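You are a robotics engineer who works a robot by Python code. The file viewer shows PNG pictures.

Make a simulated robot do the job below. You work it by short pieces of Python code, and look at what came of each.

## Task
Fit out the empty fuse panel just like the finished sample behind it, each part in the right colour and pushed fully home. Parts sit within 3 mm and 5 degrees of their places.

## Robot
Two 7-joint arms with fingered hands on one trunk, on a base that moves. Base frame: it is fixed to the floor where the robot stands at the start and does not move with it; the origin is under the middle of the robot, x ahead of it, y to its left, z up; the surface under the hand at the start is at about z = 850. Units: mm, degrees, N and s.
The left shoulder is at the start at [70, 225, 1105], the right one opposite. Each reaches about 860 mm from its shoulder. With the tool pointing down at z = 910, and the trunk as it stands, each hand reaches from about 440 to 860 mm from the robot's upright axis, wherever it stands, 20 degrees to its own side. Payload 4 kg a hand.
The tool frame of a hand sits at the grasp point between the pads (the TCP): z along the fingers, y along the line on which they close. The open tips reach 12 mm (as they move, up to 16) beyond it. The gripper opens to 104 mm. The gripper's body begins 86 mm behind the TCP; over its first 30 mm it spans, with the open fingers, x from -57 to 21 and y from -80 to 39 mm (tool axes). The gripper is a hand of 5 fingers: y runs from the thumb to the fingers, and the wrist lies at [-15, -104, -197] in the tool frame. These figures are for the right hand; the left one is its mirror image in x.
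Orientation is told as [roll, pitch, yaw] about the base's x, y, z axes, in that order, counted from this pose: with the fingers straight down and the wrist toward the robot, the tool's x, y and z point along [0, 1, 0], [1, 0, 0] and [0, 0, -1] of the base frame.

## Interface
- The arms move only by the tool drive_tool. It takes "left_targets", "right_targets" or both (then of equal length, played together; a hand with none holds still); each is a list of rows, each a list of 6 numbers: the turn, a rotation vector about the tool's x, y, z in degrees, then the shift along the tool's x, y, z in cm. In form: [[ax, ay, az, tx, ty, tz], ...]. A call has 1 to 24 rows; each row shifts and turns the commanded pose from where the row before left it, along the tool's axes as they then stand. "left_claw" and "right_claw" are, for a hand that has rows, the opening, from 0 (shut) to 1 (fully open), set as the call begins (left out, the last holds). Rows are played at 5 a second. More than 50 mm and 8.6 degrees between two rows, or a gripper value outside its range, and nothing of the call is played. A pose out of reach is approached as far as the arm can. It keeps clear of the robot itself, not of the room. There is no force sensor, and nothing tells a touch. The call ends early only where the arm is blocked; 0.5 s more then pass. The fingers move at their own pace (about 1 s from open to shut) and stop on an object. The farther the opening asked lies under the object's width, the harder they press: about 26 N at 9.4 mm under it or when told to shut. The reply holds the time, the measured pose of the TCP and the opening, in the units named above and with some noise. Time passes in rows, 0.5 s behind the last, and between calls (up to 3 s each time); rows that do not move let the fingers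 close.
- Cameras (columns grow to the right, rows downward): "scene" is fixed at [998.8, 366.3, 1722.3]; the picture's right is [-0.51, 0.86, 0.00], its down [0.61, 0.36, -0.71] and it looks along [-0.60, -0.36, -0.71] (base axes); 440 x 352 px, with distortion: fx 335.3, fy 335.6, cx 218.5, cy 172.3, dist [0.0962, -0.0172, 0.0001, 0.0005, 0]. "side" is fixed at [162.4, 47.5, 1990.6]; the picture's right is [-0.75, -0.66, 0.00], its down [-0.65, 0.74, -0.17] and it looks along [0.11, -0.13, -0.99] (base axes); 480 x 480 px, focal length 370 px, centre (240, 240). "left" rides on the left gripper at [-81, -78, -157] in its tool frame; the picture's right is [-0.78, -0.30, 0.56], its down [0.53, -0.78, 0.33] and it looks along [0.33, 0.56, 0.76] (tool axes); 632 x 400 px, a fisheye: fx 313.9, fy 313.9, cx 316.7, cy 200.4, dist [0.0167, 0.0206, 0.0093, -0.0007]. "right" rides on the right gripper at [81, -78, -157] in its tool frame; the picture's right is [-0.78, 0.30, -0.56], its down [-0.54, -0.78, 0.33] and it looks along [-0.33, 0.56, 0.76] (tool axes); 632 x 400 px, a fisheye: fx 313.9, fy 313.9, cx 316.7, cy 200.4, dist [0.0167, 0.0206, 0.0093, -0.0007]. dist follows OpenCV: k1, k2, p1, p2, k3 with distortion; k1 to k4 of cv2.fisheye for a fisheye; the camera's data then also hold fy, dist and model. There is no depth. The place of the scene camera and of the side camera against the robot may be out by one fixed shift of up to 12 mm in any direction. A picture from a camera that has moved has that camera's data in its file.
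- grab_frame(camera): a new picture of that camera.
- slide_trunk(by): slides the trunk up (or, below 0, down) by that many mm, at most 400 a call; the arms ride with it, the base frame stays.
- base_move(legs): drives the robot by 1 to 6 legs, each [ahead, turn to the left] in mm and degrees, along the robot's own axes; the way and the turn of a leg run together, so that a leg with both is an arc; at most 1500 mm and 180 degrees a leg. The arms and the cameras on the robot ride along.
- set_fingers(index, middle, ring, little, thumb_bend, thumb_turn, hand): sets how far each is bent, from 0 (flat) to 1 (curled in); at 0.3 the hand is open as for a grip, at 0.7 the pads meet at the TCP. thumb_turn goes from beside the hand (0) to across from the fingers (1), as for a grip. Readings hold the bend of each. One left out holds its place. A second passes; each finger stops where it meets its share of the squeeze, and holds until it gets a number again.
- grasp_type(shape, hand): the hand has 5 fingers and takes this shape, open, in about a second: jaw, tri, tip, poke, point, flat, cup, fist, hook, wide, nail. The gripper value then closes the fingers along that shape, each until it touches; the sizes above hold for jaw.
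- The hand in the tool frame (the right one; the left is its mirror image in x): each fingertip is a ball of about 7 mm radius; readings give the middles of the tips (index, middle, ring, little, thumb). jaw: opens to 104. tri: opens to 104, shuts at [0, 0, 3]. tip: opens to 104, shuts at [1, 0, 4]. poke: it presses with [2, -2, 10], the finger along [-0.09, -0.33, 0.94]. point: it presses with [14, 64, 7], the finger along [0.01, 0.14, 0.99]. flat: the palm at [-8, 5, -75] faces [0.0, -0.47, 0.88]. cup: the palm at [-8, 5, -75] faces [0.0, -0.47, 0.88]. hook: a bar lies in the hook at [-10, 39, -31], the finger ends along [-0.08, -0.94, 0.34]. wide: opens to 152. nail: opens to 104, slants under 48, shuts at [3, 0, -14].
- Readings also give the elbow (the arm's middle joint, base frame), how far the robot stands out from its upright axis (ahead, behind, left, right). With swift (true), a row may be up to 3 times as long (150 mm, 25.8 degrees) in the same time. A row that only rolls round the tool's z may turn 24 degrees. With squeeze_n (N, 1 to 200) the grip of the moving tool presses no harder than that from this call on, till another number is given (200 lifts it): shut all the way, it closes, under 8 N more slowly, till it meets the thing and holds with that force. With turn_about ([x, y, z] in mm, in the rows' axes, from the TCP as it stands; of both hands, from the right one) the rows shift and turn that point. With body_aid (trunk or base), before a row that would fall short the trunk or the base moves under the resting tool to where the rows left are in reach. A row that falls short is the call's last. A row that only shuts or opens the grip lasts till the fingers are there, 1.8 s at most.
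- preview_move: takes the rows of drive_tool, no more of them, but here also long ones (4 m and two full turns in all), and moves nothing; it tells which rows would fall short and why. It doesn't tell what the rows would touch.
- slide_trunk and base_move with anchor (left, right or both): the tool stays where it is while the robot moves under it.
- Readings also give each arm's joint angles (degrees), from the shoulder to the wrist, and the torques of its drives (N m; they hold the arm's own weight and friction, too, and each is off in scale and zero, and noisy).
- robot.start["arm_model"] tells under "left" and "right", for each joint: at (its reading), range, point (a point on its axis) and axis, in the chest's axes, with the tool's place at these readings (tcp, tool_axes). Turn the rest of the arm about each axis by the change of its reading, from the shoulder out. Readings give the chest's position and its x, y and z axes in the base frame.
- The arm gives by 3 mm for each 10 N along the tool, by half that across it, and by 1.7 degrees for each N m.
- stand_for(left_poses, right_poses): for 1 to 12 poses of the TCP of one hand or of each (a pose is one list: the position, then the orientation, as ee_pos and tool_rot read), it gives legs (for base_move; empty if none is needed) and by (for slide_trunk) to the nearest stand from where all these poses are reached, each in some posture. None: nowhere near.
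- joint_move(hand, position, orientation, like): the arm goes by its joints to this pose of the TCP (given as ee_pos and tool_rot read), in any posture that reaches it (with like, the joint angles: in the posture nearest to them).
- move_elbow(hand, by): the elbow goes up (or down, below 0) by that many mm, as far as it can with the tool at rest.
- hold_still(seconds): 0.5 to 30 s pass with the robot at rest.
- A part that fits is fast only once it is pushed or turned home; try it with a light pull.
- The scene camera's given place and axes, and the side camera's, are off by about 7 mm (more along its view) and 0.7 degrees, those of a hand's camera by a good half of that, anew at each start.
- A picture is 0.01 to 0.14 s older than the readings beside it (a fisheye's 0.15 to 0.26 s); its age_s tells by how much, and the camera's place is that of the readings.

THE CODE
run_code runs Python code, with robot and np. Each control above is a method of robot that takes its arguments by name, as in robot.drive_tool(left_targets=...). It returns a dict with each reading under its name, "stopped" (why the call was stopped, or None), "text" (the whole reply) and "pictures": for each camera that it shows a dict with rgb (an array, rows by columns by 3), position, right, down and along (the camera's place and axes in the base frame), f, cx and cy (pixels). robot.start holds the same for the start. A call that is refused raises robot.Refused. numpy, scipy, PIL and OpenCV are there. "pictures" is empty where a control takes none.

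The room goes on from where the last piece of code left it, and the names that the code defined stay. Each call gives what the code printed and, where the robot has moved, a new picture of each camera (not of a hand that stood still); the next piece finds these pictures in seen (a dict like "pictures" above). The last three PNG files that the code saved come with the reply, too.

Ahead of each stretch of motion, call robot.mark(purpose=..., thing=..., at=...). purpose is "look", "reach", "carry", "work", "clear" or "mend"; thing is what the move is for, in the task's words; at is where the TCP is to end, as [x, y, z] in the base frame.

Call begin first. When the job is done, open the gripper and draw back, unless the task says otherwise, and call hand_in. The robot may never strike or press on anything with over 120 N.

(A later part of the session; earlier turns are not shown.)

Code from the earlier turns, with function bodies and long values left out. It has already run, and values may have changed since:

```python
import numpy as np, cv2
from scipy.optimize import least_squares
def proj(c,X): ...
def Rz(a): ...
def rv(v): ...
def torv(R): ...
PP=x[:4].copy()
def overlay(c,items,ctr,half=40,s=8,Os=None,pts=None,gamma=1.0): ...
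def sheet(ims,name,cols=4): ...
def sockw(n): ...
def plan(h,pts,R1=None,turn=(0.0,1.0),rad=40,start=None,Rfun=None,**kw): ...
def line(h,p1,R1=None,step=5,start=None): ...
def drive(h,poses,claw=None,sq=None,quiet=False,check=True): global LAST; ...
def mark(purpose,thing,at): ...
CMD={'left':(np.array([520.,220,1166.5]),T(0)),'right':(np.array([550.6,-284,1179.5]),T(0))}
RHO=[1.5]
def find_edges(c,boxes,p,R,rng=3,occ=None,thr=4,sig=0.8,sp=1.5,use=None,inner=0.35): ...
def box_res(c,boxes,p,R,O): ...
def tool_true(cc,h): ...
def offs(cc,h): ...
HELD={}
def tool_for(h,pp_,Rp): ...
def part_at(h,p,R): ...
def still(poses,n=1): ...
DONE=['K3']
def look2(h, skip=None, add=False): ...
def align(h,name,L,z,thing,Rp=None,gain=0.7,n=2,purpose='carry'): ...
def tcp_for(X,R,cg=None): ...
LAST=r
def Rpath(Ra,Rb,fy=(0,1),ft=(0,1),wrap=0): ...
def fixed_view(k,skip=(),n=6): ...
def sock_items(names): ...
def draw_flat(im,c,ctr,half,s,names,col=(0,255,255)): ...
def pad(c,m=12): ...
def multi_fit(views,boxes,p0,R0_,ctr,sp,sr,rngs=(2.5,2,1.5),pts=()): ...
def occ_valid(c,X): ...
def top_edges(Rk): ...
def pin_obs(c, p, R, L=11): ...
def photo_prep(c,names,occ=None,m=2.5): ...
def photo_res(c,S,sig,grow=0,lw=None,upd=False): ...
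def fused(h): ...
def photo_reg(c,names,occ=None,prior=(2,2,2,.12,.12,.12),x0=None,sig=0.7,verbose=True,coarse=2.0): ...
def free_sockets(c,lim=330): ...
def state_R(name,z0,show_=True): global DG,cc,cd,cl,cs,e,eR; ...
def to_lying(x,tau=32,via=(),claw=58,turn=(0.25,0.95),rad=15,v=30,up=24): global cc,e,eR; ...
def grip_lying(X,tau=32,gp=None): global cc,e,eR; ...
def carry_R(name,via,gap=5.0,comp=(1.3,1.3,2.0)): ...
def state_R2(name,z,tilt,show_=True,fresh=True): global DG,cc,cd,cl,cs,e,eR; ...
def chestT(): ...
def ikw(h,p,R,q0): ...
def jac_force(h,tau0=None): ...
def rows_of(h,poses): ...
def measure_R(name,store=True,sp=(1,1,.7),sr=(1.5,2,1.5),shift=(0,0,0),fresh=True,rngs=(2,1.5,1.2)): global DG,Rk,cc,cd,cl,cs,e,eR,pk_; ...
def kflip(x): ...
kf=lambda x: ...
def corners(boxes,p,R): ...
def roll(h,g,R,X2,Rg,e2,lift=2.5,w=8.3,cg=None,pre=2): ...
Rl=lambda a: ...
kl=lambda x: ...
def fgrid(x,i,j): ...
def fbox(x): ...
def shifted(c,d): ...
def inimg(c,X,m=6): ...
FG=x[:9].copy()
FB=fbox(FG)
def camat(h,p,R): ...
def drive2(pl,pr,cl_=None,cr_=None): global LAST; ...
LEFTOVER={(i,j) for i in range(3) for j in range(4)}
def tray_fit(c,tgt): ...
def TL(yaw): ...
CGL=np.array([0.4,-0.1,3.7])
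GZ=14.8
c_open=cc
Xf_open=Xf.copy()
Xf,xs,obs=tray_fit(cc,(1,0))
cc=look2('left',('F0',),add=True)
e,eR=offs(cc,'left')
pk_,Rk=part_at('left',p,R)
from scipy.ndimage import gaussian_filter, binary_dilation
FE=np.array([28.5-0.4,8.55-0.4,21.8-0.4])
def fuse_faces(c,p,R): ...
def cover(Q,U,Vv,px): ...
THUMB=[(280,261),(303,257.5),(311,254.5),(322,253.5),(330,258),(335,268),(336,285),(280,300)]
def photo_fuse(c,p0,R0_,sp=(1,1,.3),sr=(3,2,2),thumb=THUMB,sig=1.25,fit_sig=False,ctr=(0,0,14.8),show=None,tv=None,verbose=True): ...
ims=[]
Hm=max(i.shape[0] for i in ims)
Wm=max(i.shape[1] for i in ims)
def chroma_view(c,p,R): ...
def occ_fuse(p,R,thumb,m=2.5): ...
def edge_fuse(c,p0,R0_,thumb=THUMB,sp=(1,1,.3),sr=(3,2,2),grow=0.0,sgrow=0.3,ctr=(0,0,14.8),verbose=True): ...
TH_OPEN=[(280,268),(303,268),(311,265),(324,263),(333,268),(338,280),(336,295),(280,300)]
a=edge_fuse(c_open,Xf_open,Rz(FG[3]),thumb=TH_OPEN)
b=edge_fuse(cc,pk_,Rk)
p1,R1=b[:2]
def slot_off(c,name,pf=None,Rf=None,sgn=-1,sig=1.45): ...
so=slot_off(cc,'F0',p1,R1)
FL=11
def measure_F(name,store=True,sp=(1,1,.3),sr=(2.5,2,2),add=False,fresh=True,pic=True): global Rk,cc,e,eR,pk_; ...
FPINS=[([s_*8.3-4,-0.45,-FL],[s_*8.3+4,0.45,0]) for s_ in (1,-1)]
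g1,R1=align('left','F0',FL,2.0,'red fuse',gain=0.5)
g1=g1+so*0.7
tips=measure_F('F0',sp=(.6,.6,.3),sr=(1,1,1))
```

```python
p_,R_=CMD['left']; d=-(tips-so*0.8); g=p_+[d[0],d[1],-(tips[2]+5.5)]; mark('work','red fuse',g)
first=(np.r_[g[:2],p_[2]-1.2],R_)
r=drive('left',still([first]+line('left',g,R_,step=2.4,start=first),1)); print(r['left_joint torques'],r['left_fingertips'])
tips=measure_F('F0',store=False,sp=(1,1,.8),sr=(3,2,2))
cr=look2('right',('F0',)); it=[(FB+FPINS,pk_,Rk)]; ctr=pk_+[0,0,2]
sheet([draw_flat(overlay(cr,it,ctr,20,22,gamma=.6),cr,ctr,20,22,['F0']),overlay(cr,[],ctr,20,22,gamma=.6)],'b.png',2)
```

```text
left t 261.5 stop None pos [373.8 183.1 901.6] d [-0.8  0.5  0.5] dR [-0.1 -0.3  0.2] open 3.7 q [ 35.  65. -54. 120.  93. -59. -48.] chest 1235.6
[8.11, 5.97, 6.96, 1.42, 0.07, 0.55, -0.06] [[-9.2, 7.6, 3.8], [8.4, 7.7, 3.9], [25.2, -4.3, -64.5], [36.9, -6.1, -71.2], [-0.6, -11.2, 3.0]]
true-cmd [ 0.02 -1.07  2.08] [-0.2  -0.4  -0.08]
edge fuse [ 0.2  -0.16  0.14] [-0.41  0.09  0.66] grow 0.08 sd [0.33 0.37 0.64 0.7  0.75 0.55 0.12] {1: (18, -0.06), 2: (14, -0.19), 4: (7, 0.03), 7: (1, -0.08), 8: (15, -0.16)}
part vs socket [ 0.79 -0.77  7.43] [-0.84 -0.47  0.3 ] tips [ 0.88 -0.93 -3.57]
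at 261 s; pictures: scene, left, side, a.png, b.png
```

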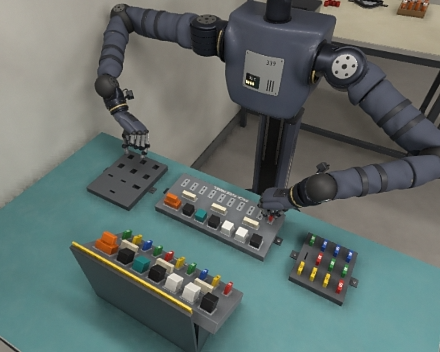

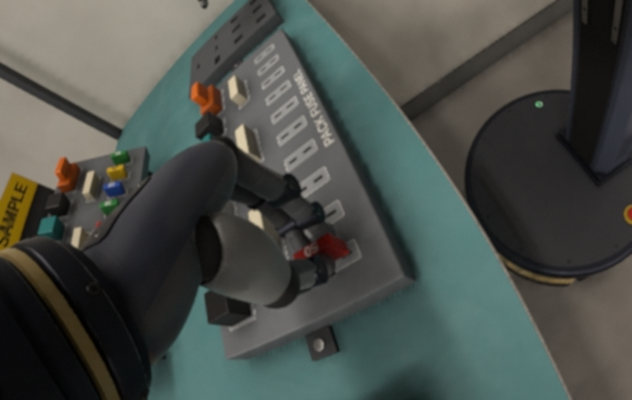

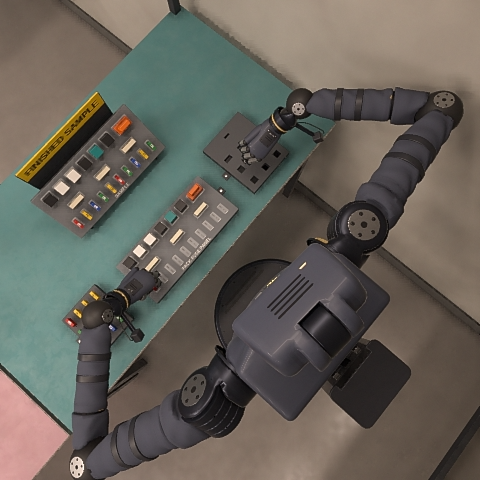

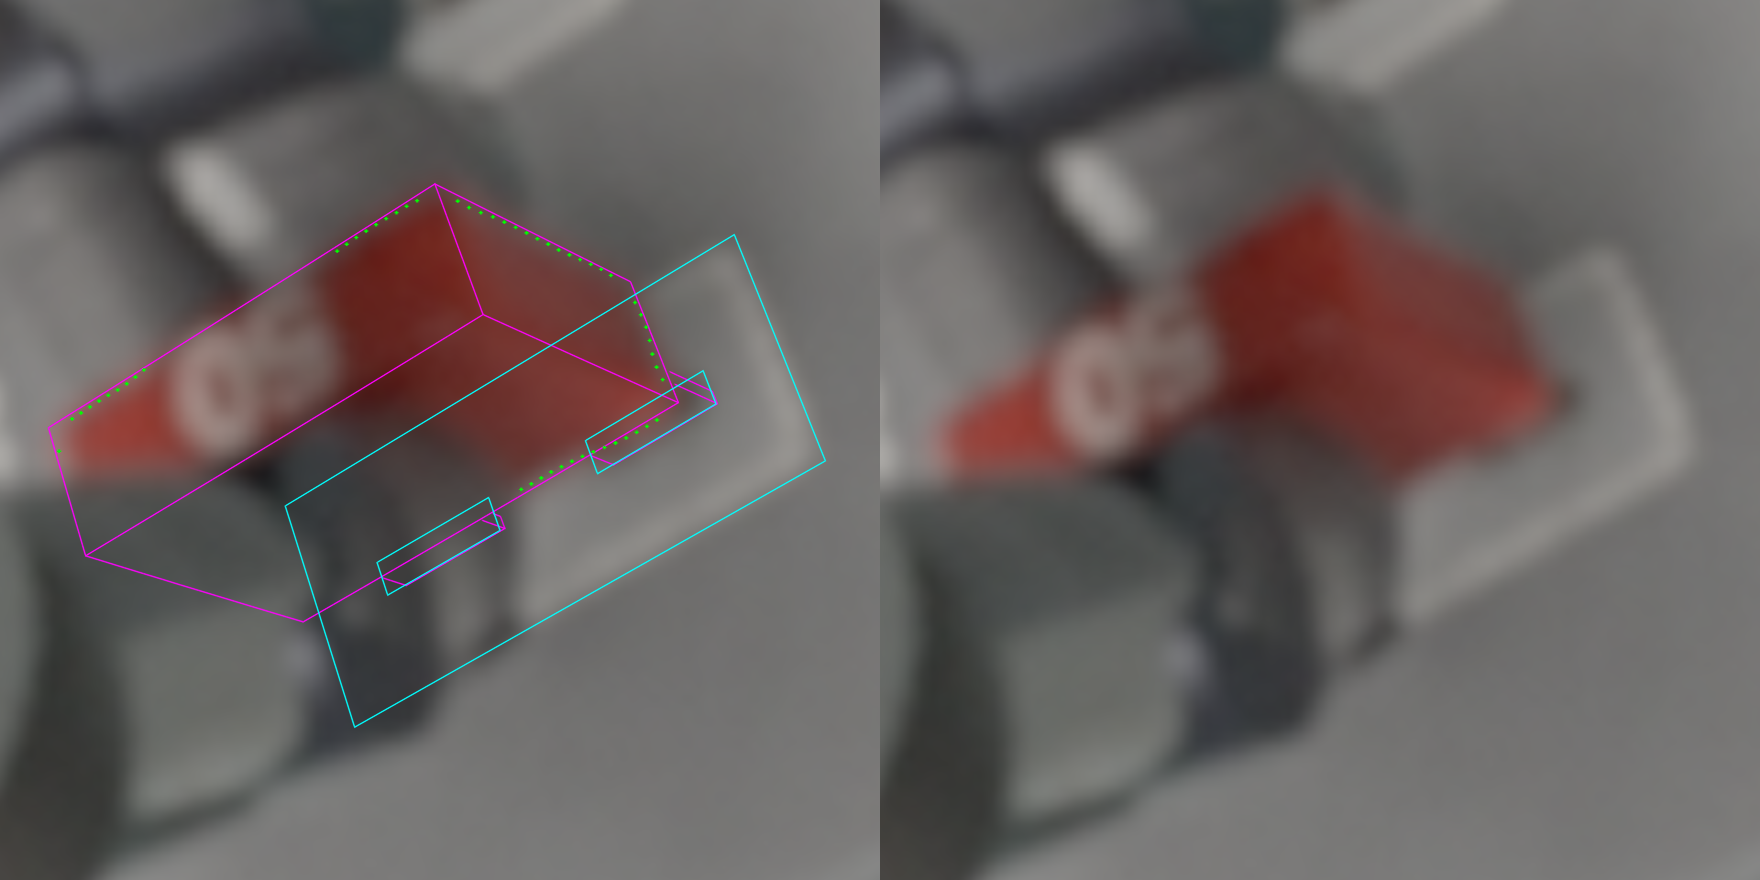

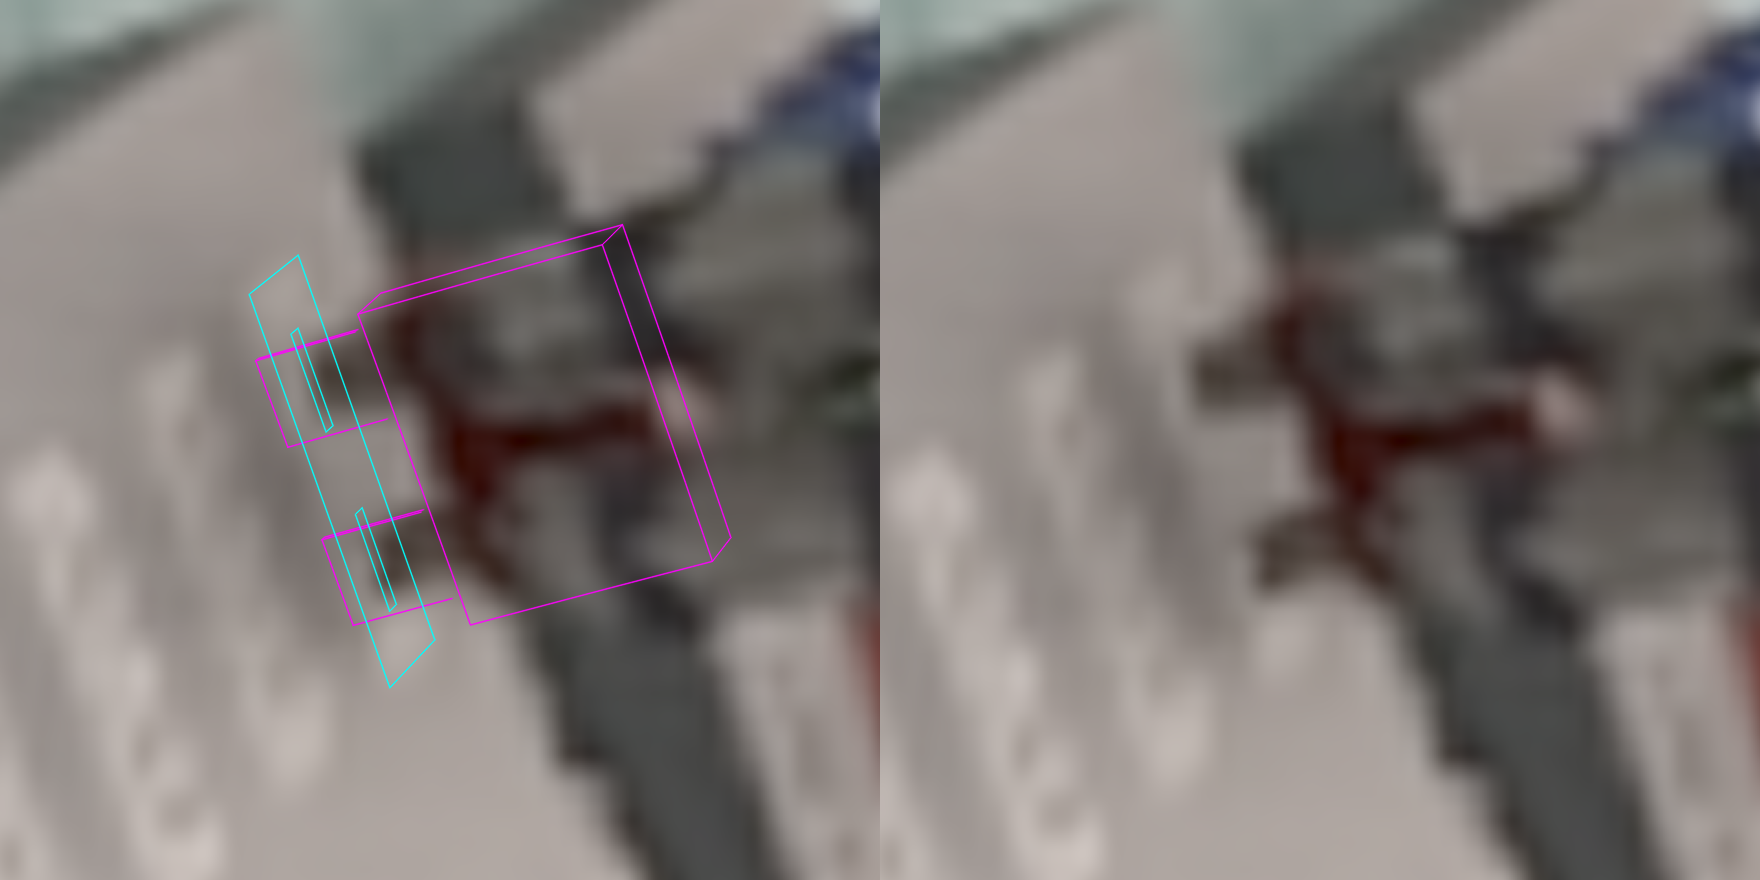

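```python
def seat_F(name,z0,pic=True,fresh=True):
    global cc,e,eR,cr
    if fresh: cc=look2('left',(name,)); cr=look2('right',(name,))
    e,eR=offs(cc,'left')
    p1,R1,O,cv_=edge_fuse(cc,sockw(name)+[0.2,-0.15,z0],Rz(PP[3]),sp=(.25,.2,3),sr=(2,1.5,1.5),grow=0.05,sgrow=0.15,ctr=(0,0,0),verbose=False)
    p,R=tool_true(cc,'left')
    print('seat',name,np.round(p1-sockw(name),2),np.round(torv(R1@Rz(PP[3]).T),1),len(O),'tips',[np.round(p+R@np.array(LAST['left_fingertips'][i])-p1,1).tolist() for i in (0,1,4)])
    if pic:
        it=[(FB,p1,R1)]; ctr=p1+[0,0,4]; k=np.linalg.norm(ctr-cr['position']); hf=int(np.clip(12500/k,20,40)); s_=int(660/2/hf)
        a=draw_flat(overlay(cc,it,ctr,41,8,O,gamma=.6),cc,ctr,41,8,[name]); b=draw_flat(overlay(cr,it,ctr,hf,s_,gamma=.6),cr,ctr,hf,s_,[name]); c_=overlay(cr,[],ctr,hf,s_,gamma=.6)
        sheet([cv2.resize(np.asarray(i),(640,640)) for i in (a,b,c_)],'a.png',3)
    return p1-sockw(name)
g=CMD['left'][0]+[0,0,-12]; mark('work','red fuse',g)
r=drive('left',still(line('left',g,step=3),1),claw=0,sq=20); print(r['left_joint torques'])
X=seat_F('F0',3)
```

```text
left t 262.5 stop None pos [375.3 183.1 892.8] d [0.7 0.5 3.7] dR [-0.2 -0.5 -0. ] open 3.1 q [ 35.  64. -54. 120.  92. -58. -49.] chest 1235.1
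[7.06, 5.07, 4.94, 0.45, -0.53, 0.21, 0.01]
true-cmd [-0.45 -1.33  5.84] [-0.22 -0.54 -0.18]
seat F0 [ 0.21 -0.15  1.89] [-1.9 -1.6  0.3] 53 tips [[-8.3, -7.8, 11.6], [8.4, -9.2, 13.0], [-0.0, 8.0, 11.5]]
at 263 s; pictures: scene, left, side, a.png
```

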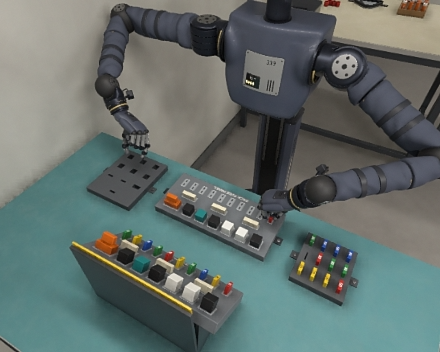

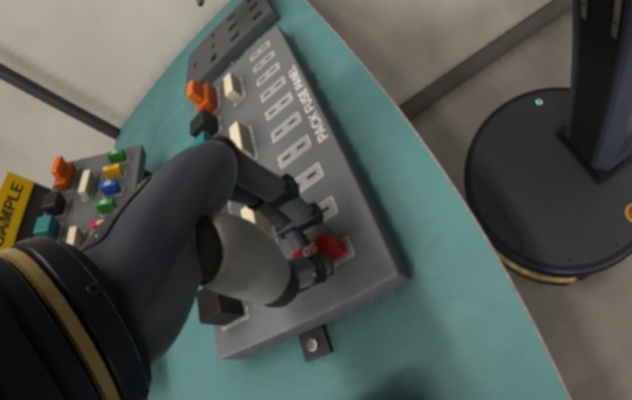

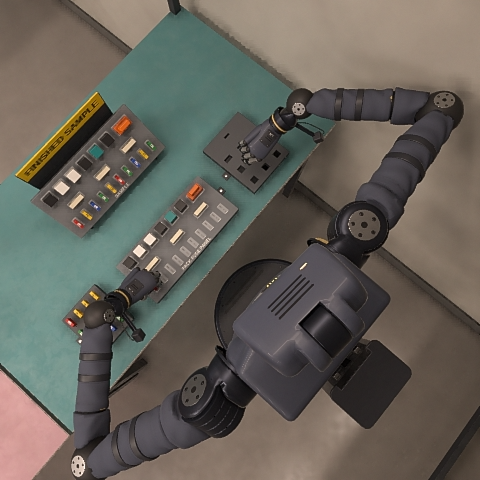

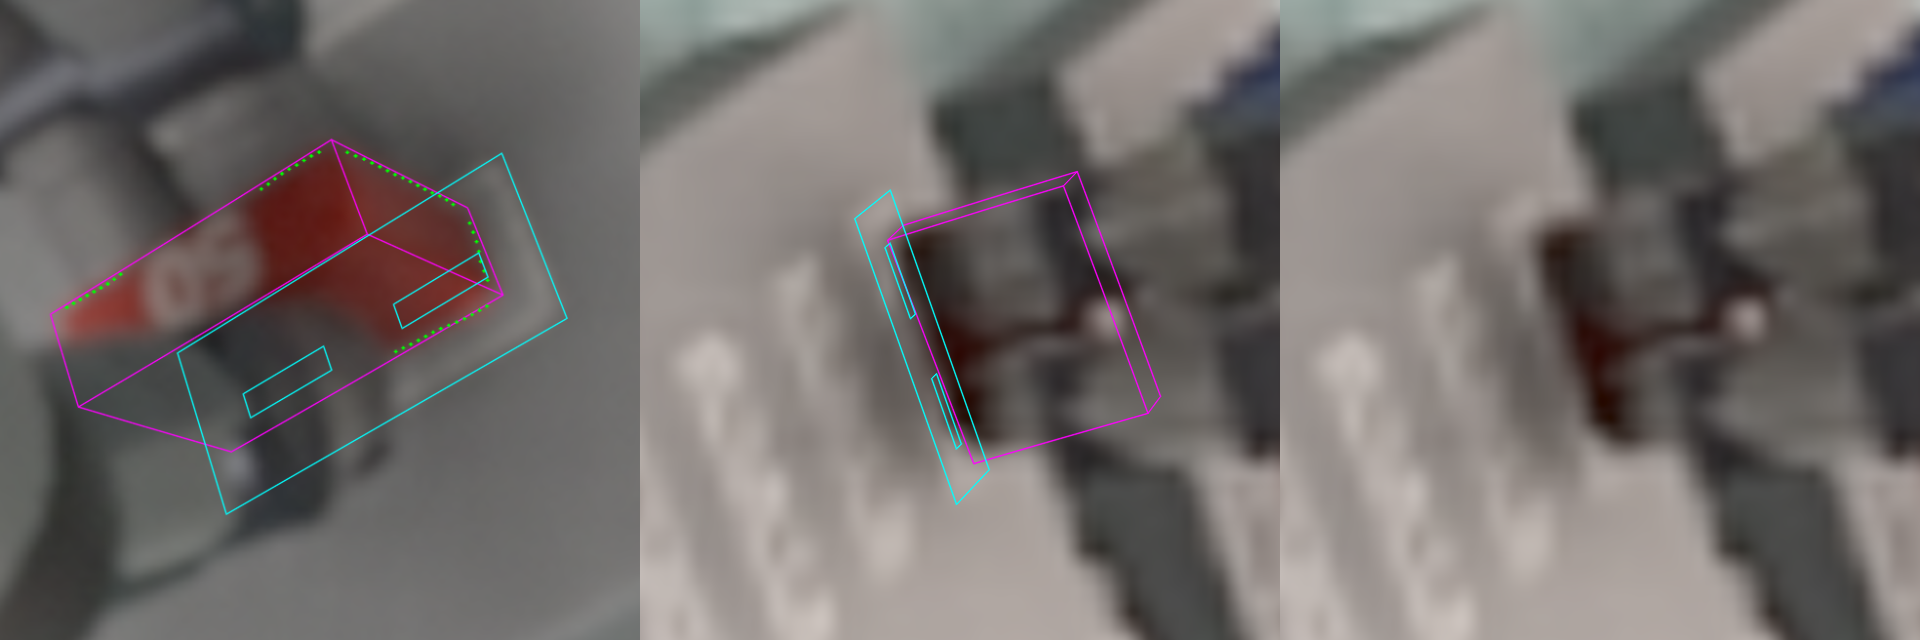

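```python
g=CMD['left'][0]+[0,0,-6]; mark('work','red fuse',g)
r=drive('left',still(line('left',g,step=3),1),claw=0,sq=20); print(r['left_joint torques'])
X=seat_F('F0',0.5)
```

```text
left t 263.2 stop None pos [375.  181.8 893. ] d [ 0.4 -0.8  9.9] dR [-0.2 -0.4  0.1] open 3.5 q [ 34.  64. -54. 119.  92. -58. -49.] chest 1235.3
[4.05, 5.17, 1.51, -1.41, -1.3, -0.41, -0.12]
true-cmd [-0.53 -0.84 10.73] [-0.23 -0.46 -0.11]
seat F0 [ 0.39 -0.07  0.16] [-1.1 -0.6  0.2] 54 tips [[-8.6, -7.4, 12.2], [8.1, -8.8, 13.7], [-0.3, 8.4, 12.1]]
at 263 s; pictures: scene, side, a.png
```

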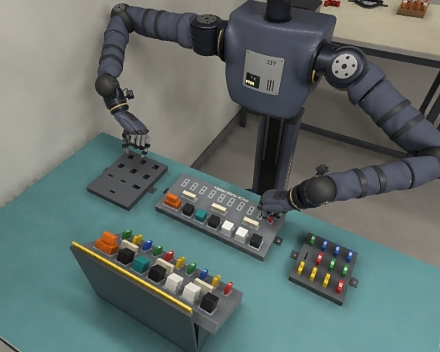

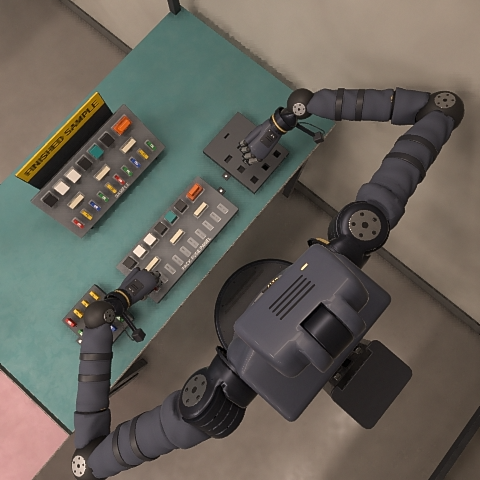

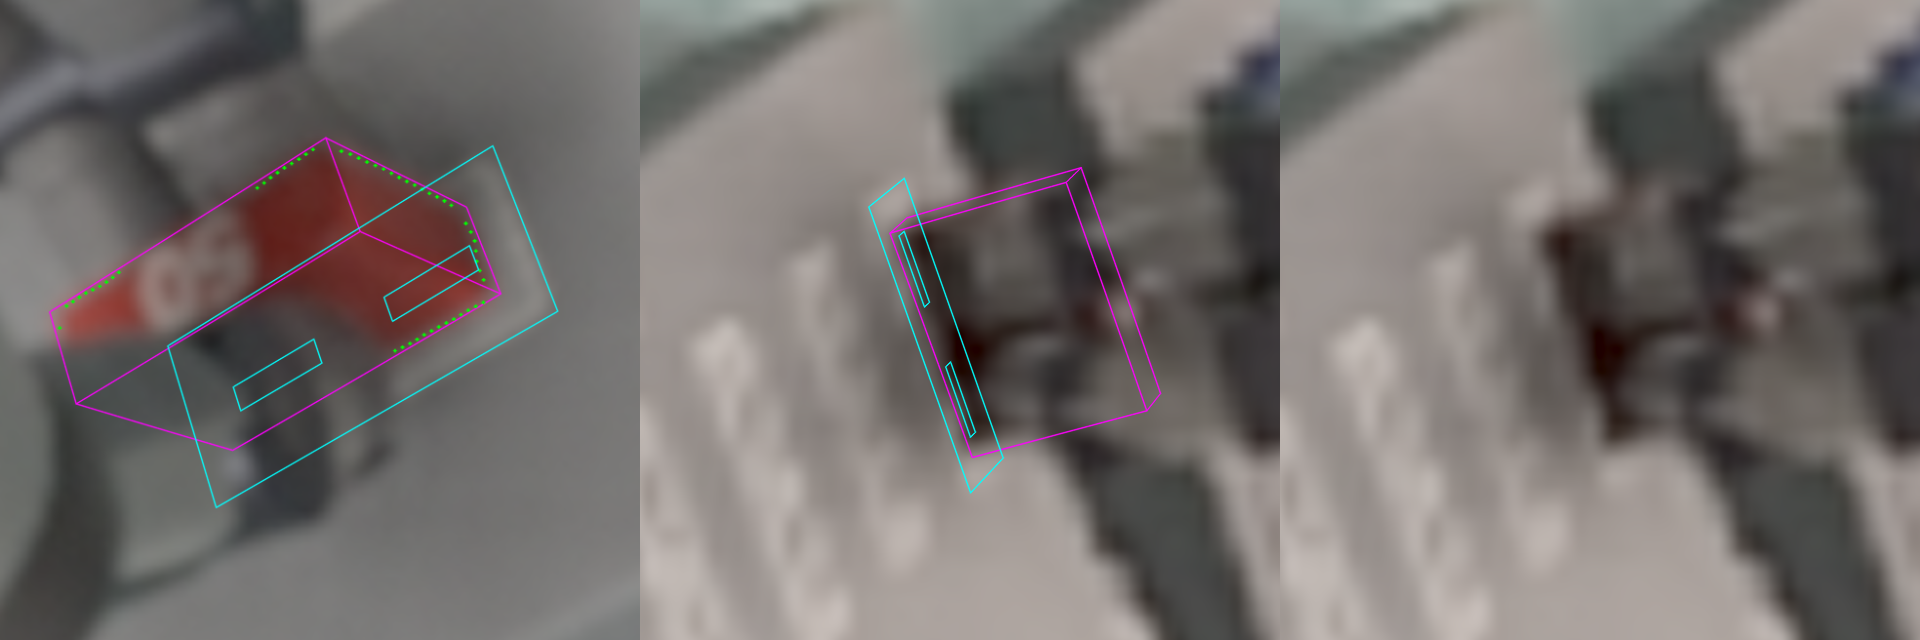

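```python
g=CMD['left'][0]+[0,0,e[2]+4.0]; mark('work','red fuse',g)
r=drive('left',still(line('left',g,step=5),1),claw=1.5,sq=9); print(r['left_joint torques'])
X=seat_F('F0',0.5)
```

```text
left t 264.5 stop None pos [373.9 182.4 895.3] d [-0.7 -0.2 -2.5] dR [0.1 0.3 0.1] open 1.4 q [ 35.  64. -54. 120.  92. -59. -48.] chest 1235.0
[10.13, 6.04, 9.27, 3.53, 0.97, 0.73, 0.02]
true-cmd [-0.37 -0.58 -1.66] [-0.03  0.13 -0.08]
seat F0 [ 0.38 -0.06  0.11] [-2.  -0.8 -0.3] 53 tips [[-8.3, -8.5, 13.5], [7.5, -8.3, 14.1], [-0.4, 10.8, 14.9]]
at 264 s; pictures: scene, left, side, a.png
```

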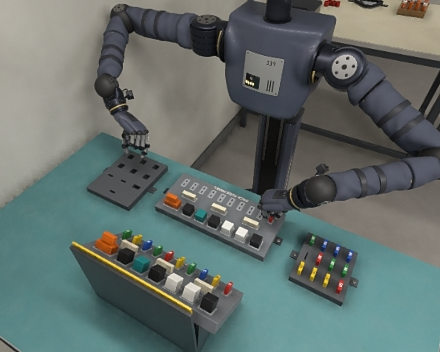

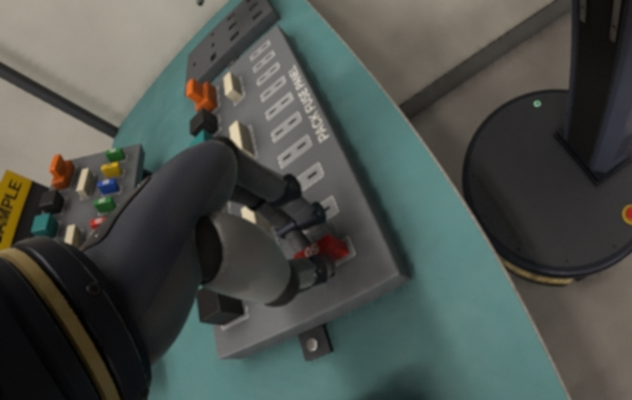

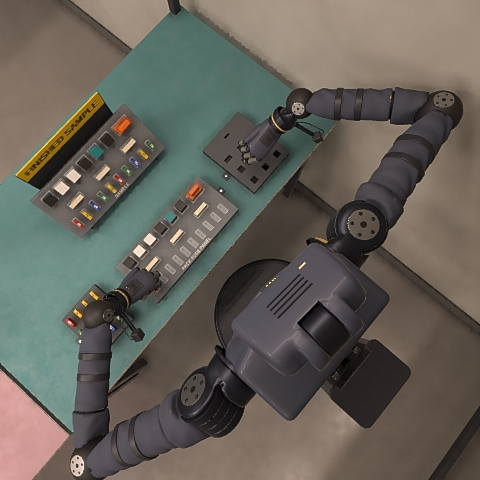

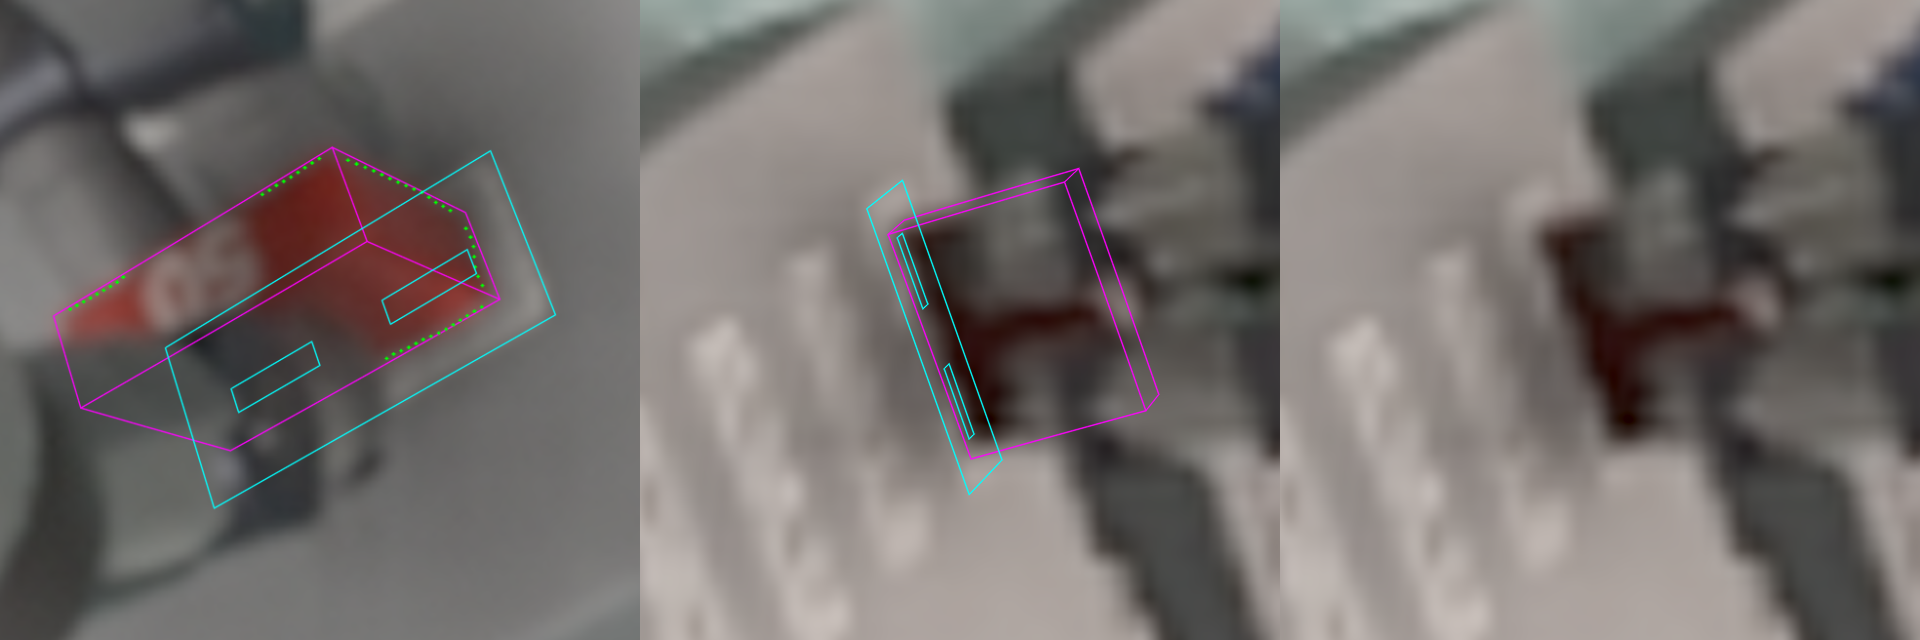

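```python
DONE.append('F0'); LEFTOVER.discard((1,0))
TOFF=np.array([-0.34,-1.0,-1.1])-np.array([0.2,0.2,0.6])   # tray shift minus usual arm error
def look_tray(k,pic=True):
    global cc,e,eR,Xf,xs
    cc=look2('left'); e,eR=offs(cc,'left'); Xf,xs,obs=tray_fit(cc,k); p,R=tool_true(cc,'left')
    off=Rz(FG[3]).T@(p+R@CGL-Xf)-[0,0,GZ]
    print('pinch off',np.round(off,2),'tips',[np.round(Rz(FG[3]).T@(p+R@np.array(LAST['left_fingertips'][i])-Xf),1).tolist() for i in (0,1,4)])
    if pic:
        its=[(FB,fgrid(FG,*q)+xs[:3],Rz(FG[3])) for q in LEFTOVER]
        sheet([overlay(cc,its,Xf+[0,0,12],55,6,gamma=.7)],'b.png')
    return off
def fetch_F(k,thing,prev,up=0,claw=16,dy=0):
    p,R=CMD['left']; p=p+[0,0,e[2]*0.9]; mark('clear',prev,p+[0,0,35]); drive('left',[(p,R)]*2,claw=claw,quiet=True)
    Rg=Rz(0.35)@TL(FG[3]); g=tcp_for(fgrid(FG,*k)+[0,dy,GZ+up],Rg,CGL)+TOFF; mark('reach',thing,g)
    ps=plan('left',[[p[0],p[1],936],[g[0],g[1],938],g+[0,0,14 if not up else 3]],Rg,rad=(20,20),v=46,v0=10,v1=7,acc=12)
    if not up: ps+=[(g+[0,0,8],Rg),(g+[0,0,3],Rg)]
    ps+=[(g,Rg)]; print(len(ps))
    drive('left',still(ps,2))
    return look_tray(k)
def close_F(k,thing,off):
    global e
    d=-Rz(FG[3])@(off*(abs(off)>[0.6,0.3,0.6])); g=CMD['left'][0]+d; mark('reach',thing,g)
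    r=drive('left',[(g,CMD['left'][1])]*4,claw=1.5,sq=9)
    look_tray(k); p,R=tool_true(cc,'left')
    p1,R1,O,cv_=edge_fuse(cc,Xf,Rz(FG[3]),sp=(.6,.8,.15),sr=(1.5,1,1.5),grow=0.1,sgrow=0.15)
    HELD['left']=(R.T@(p1-p),R.T@R1); print('held',np.round(HELD['left'][0],2))
    assert 1.0<r['left_opening']<7.5
off=fetch_F((2,0),'yellow fuse','red fuse')
```

```text
11
left t 268.2 stop None pos [488.6 315.8 889.5] d [ 1.7 -0.5 -1.6] dR [ 0.3  0.1 -0.1] open 14.7 q [ 42.  60. -49.  85. 107. -75. -78.] chest 1234.7
true-cmd [-0.63 -0.56 -0.2 ] [ 0.25  0.06 -0.27]
tray shift [-0.32  0.17 -0.44 -0.  ] n 7 tgt pts [27]
pinch off [-0.9  -1.89 -1.46] tips [[-10.5, -17.7, 13.4], [8.2, -18.8, 13.8], [-1.7, 14.5, 12.7]]
at 268 s; pictures: scene, left, side, b.png
```

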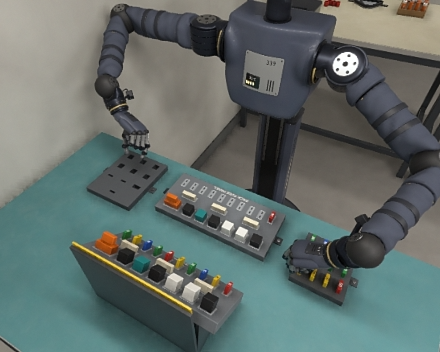

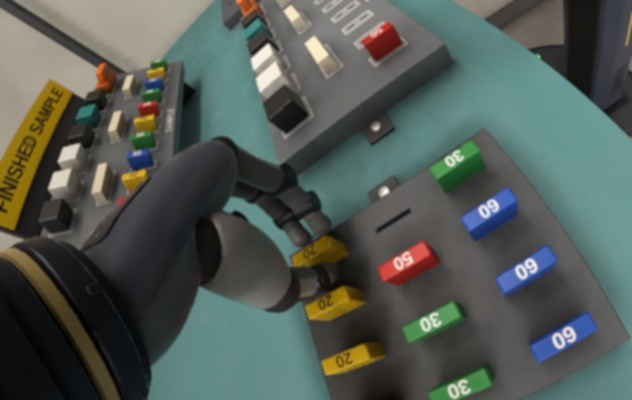

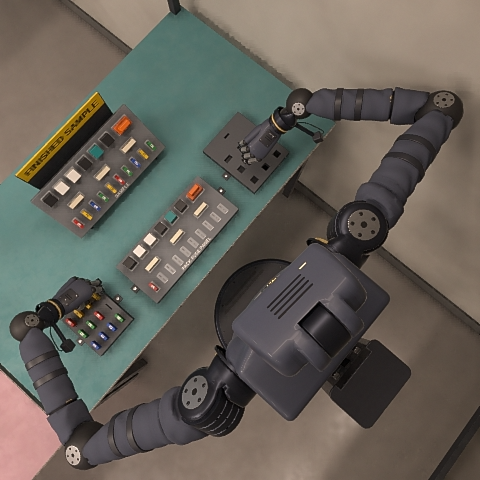

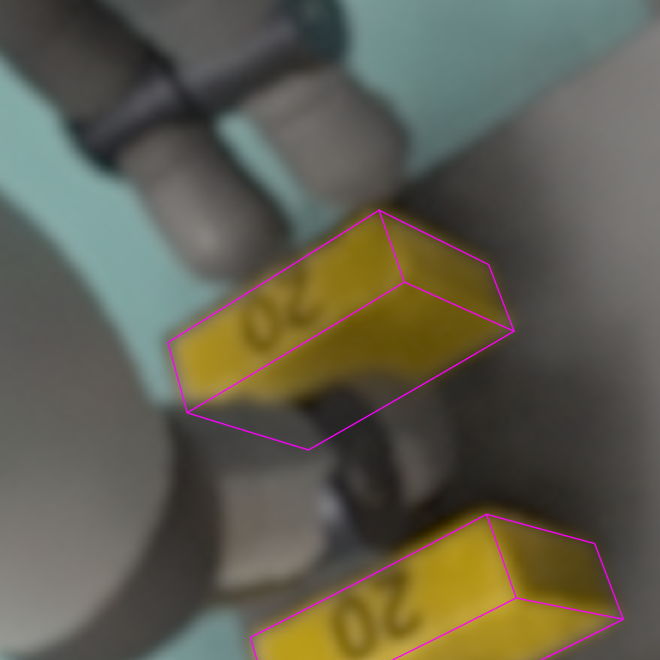

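```python
CGL=np.array([0.4,-0.7,3.7]); TOFF=np.array([0.0,-0.5,-0.9])
off=look_tray((2,0),pic=False)
close_F((2,0),'yellow fuse',off)
PCOMP=np.array([-0.3,-0.4,-0.1])
def carry_F(k,name,thing,gap=3.2):
    global so
    hv,Rh=tool_for('left',sockw(name)+[0.3,-0.15,FL+gap],Rz(PP[3])); hv=hv-PCOMP; p,R=CMD['left']; mark('carry',thing,hv)
    ps=[(p+[0,0,4],R),(p+[0,0,12],R)]
    ps=ps+plan('left',[[p[0],p[1],946],[hv[0],hv[1],946],hv],Rh,start=ps[-1],rad=(22,20),v=44,v0=14,v1=4,acc=12); print(len(ps))
    r=drive('left',still(ps,2)); LEFTOVER.discard(k); assert 1.0<r['left_opening']<7.5
    tips=measure_F(name,sp=(.8,.8,.3),sr=(1.5,1.5,1.5)); so=slot_off(cc,name,pk_,Rk)
    return tips
tips=carry_F((2,0),'F1','yellow fuse')
```

```text
true-cmd [-0.64 -0.57 -0.2 ] [ 0.25  0.06 -0.27]
tray shift [-0.34  0.16 -0.43 -0.01] n 7 tgt pts [27]
pinch off [-0.9 -1.3 -1.5] tips [[-10.5, -17.7, 13.4], [8.2, -18.8, 13.8], [-1.7, 14.5, 12.7]]
left t 269.5 stop None pos [488.8 318.6 892. ] d [ 1.1  1.  -0.6] dR [ 0.2  0.  -0.2] open 4.7 q [ 42.  60. -49.  85. 107. -75. -78.] chest 1234.7
true-cmd [-0.56 -0.38 -0.15] [ 0.18  0.04 -0.27]
tray shift [-0.37 -0.12 -0.71 -0.1 ] n 7 tgt pts [23]
pinch off [0.13 0.47 0.33] tips [[-9.2, -10.4, 15.4], [8.0, -10.2, 15.7], [-0.2, 8.2, 15.4]]
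edge fuse [ 0.72 -1.53  0.05] [1.17 0.68 2.98] grow 0.16 sd [0.15 0.12 0.15 0.71 0.69 0.58 0.12] {1: (18, -0.2), 2: (15, -0.19), 4: (6, 0.44), 7: (1, 0.17), 8: (16, -0.25)}
held [ 0.79  0.4  18.83]
11
left t 272.2 stop None pos [375.  149.9 908.3] d [ 0.1  0.6 -2.4] dR [-0.1  0.  -0.1] open 4.7 q [ 38.  60. -55. 121.  91. -60. -46.] chest 1234.6
true-cmd [-0.74  0.55 -0.33] [-0.25  0.01 -0.25]
edge fuse [0.57 0.3  0.01] [-0.03 -1.01 -0.9 ] grow 0.07 sd [0.17 0.2  0.28 0.68 0.69 0.56 0.11] {1: (18, -0.05), 2: (14, -0.21), 4: (7, 0.45), 7: (1, -0.06), 8: (16, -0.13)}
part vs socket [ 0.68  1.   13.99] [-0.28 -0.99 -1.15] tips [0.87 0.94 3.  ]
slot F1 [-2.05 -0.45  1.6 ] amp -79 rms 3.2 143
at 272 s; pictures: scene, left, side, b.png, a.png
```

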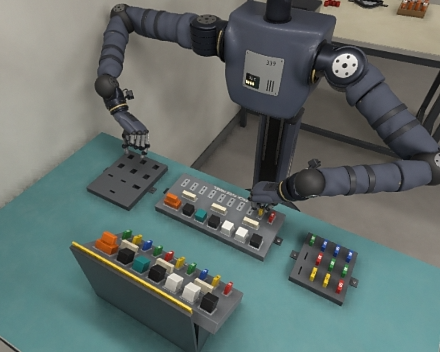

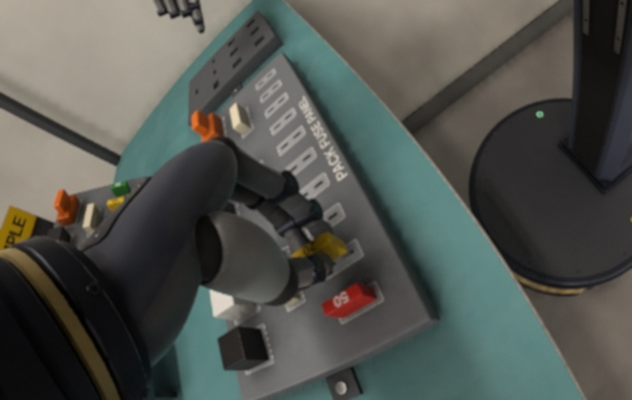

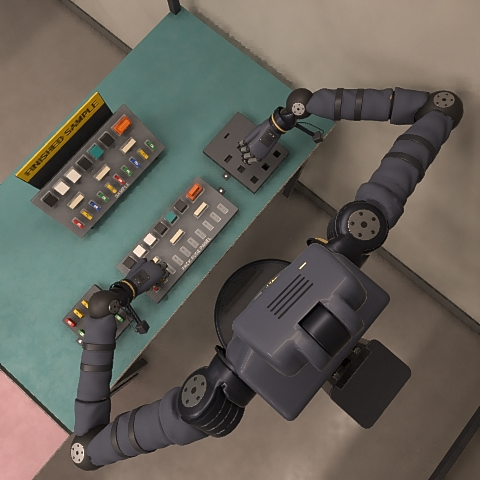

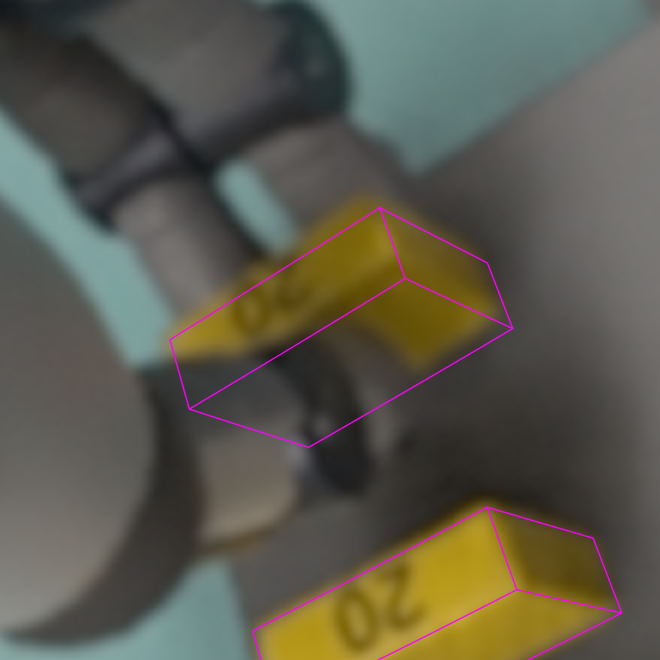

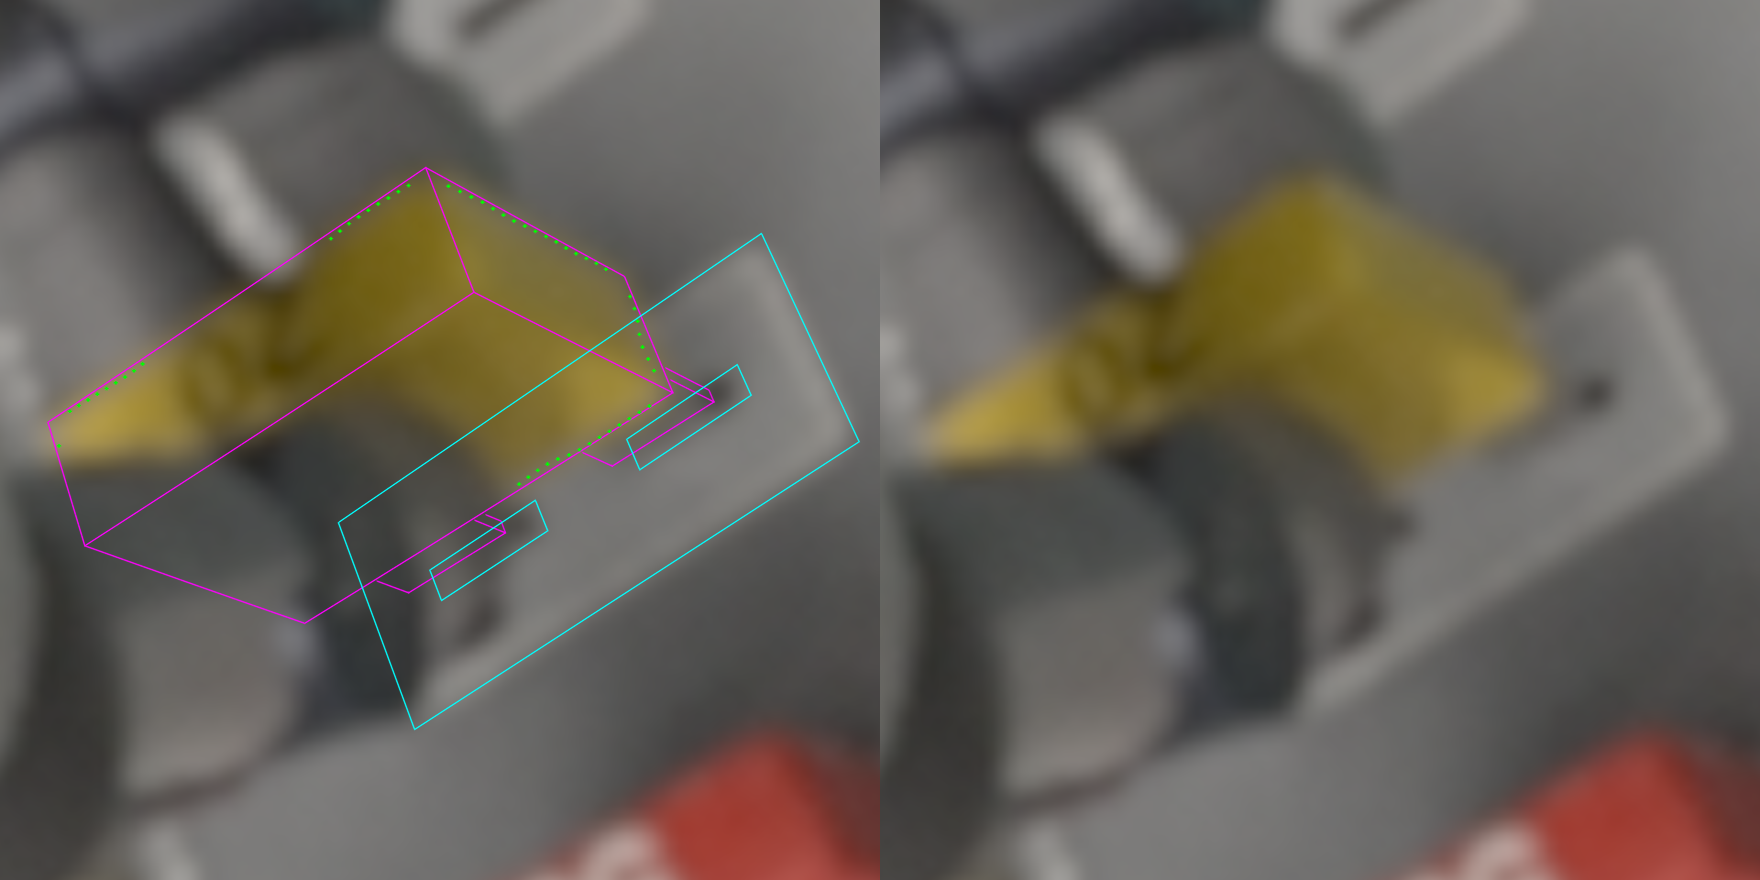

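```python
def check_seated(name,c=None):
    p1,R1,O,cv_=edge_fuse(cc if c is None else c,sockw(name)+[0.3,-0.15,0],Rz(PP[3]),thumb=None,sp=(.25,.2,3),sr=(2,1.5,1.5),grow=0.0,sgrow=0.3,ctr=(0,0,0),verbose=False)
    print('seated',name,np.round(p1-sockw(name),2),np.round(torv(R1@Rz(PP[3]).T),1),len(O))
check_seated('F0'); slot_off(cc,'F3'); slot_off(cc,'F4')
SO=np.array([0.3,-0.2,0])
def start_F(name,thing,tips,tol=0.75,depth=5.5):
    for i in range(3):
        rot=torv(Rk@Rz(PP[3]).T)
        if np.hypot(*(tips-SO)[:2])<tol and abs(rot[2])<1.5: break
        g1,R1=align('left',name,FL,max(1.3,tips[2]-1.3),thing,gain=0.7); g1=g1+SO
        drive('left',still([(g1,R1)],2),quiet=True)
        tips=measure_F(name,sp=(.5,.5,.2),sr=(1,1,1),pic=False)
    p_,R_=CMD['left']; d=-(tips-SO); g=p_+[d[0],d[1],-(tips[2]+depth)]; mark('work',thing,g)
    first=(np.r_[g[:2],p_[2]-max(tips[2]-1.0,0.3)],R_)
    r=drive('left',still([first]+line('left',g,R_,step=2.4,start=first),1)); print(r['left_joint torques'])
    tips=measure_F(name,store=False,sp=(1,1,.8),sr=(3,2,2),pic=False)
    cr=look2('right',(name,)); it=[(FB+FPINS,pk_,Rk)]; ctr=pk_+[0,0,2]; k=np.linalg.norm(ctr-cr['position']); hf=int(np.clip(12500/k,20,40)); s_=int(660/2/hf)
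    sheet([cv2.resize(np.asarray(i),(640,640)) for i in (draw_flat(overlay(cc,it,ctr,41,8,gamma=.6),cc,ctr,41,8,[name]),draw_flat(overlay(cr,it,ctr,hf,s_,gamma=.6),cr,ctr,hf,s_,[name]),overlay(cr,[],ctr,hf,s_,gamma=.6))],'b.png',3)
    return tips
tips=start_F('F1','yellow fuse',tips)
```

```text
seated F0 [ 0.37 -0.17 -0.14] [-0.1 -0.5  0.1] 96
slot F3 [ 0.27 -0.18  4.51] amp -163 rms 2.6 121
slot F4 [ 0.24 -0.14  4.63] amp -169 rms 2.9 93
true-cmd [-0.94  0.34  0.35] [-0.2  -0.02 -0.04]
edge fuse [ 0.01 -0.04  0.  ] [-0.12  0.    0.06] grow 0.05 sd [0.14 0.14 0.19 0.6  0.6  0.5  0.1 ] {1: (18, -0.06), 2: (14, -0.14), 4: (7, 0.35), 7: (1, 0.01), 8: (16, -0.12)}
part vs socket [ 0.06 -0.44 13.37] [-0.15 -0.32 -0.07] tips [ 0.13 -0.47  2.37]
left t 274.1 stop None pos [375.2 148.8 902.5] d [0.4 0.5 0.9] dR [-0.2 -0.1  0. ] open 4.7 q [ 38.  59. -56. 120.  90. -60. -45.] chest 1234.6
[9.08, 5.1, 6.84, 1.68, 0.07, 0.73, 0.04]
true-cmd [-0.39 -1.28  1.83] [-0.33 -0.03 -0.12]
edge fuse [ 0.12 -0.07  0.1 ] [ 1.39 -0.01  0.24] grow 0.08 sd [0.32 0.4  0.63 0.78 0.76 0.62 0.12] {1: (18, -0.08), 2: (13, -0.18), 4: (6, 0.27), 7: (1, -0.08), 8: (16, -0.13)}
part vs socket [ 0.91 -1.55  7.09] [ 1.12 -0.35  0.09] tips [ 0.98 -1.33 -3.91]
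at 274 s; pictures: scene, left, side, b.png
```

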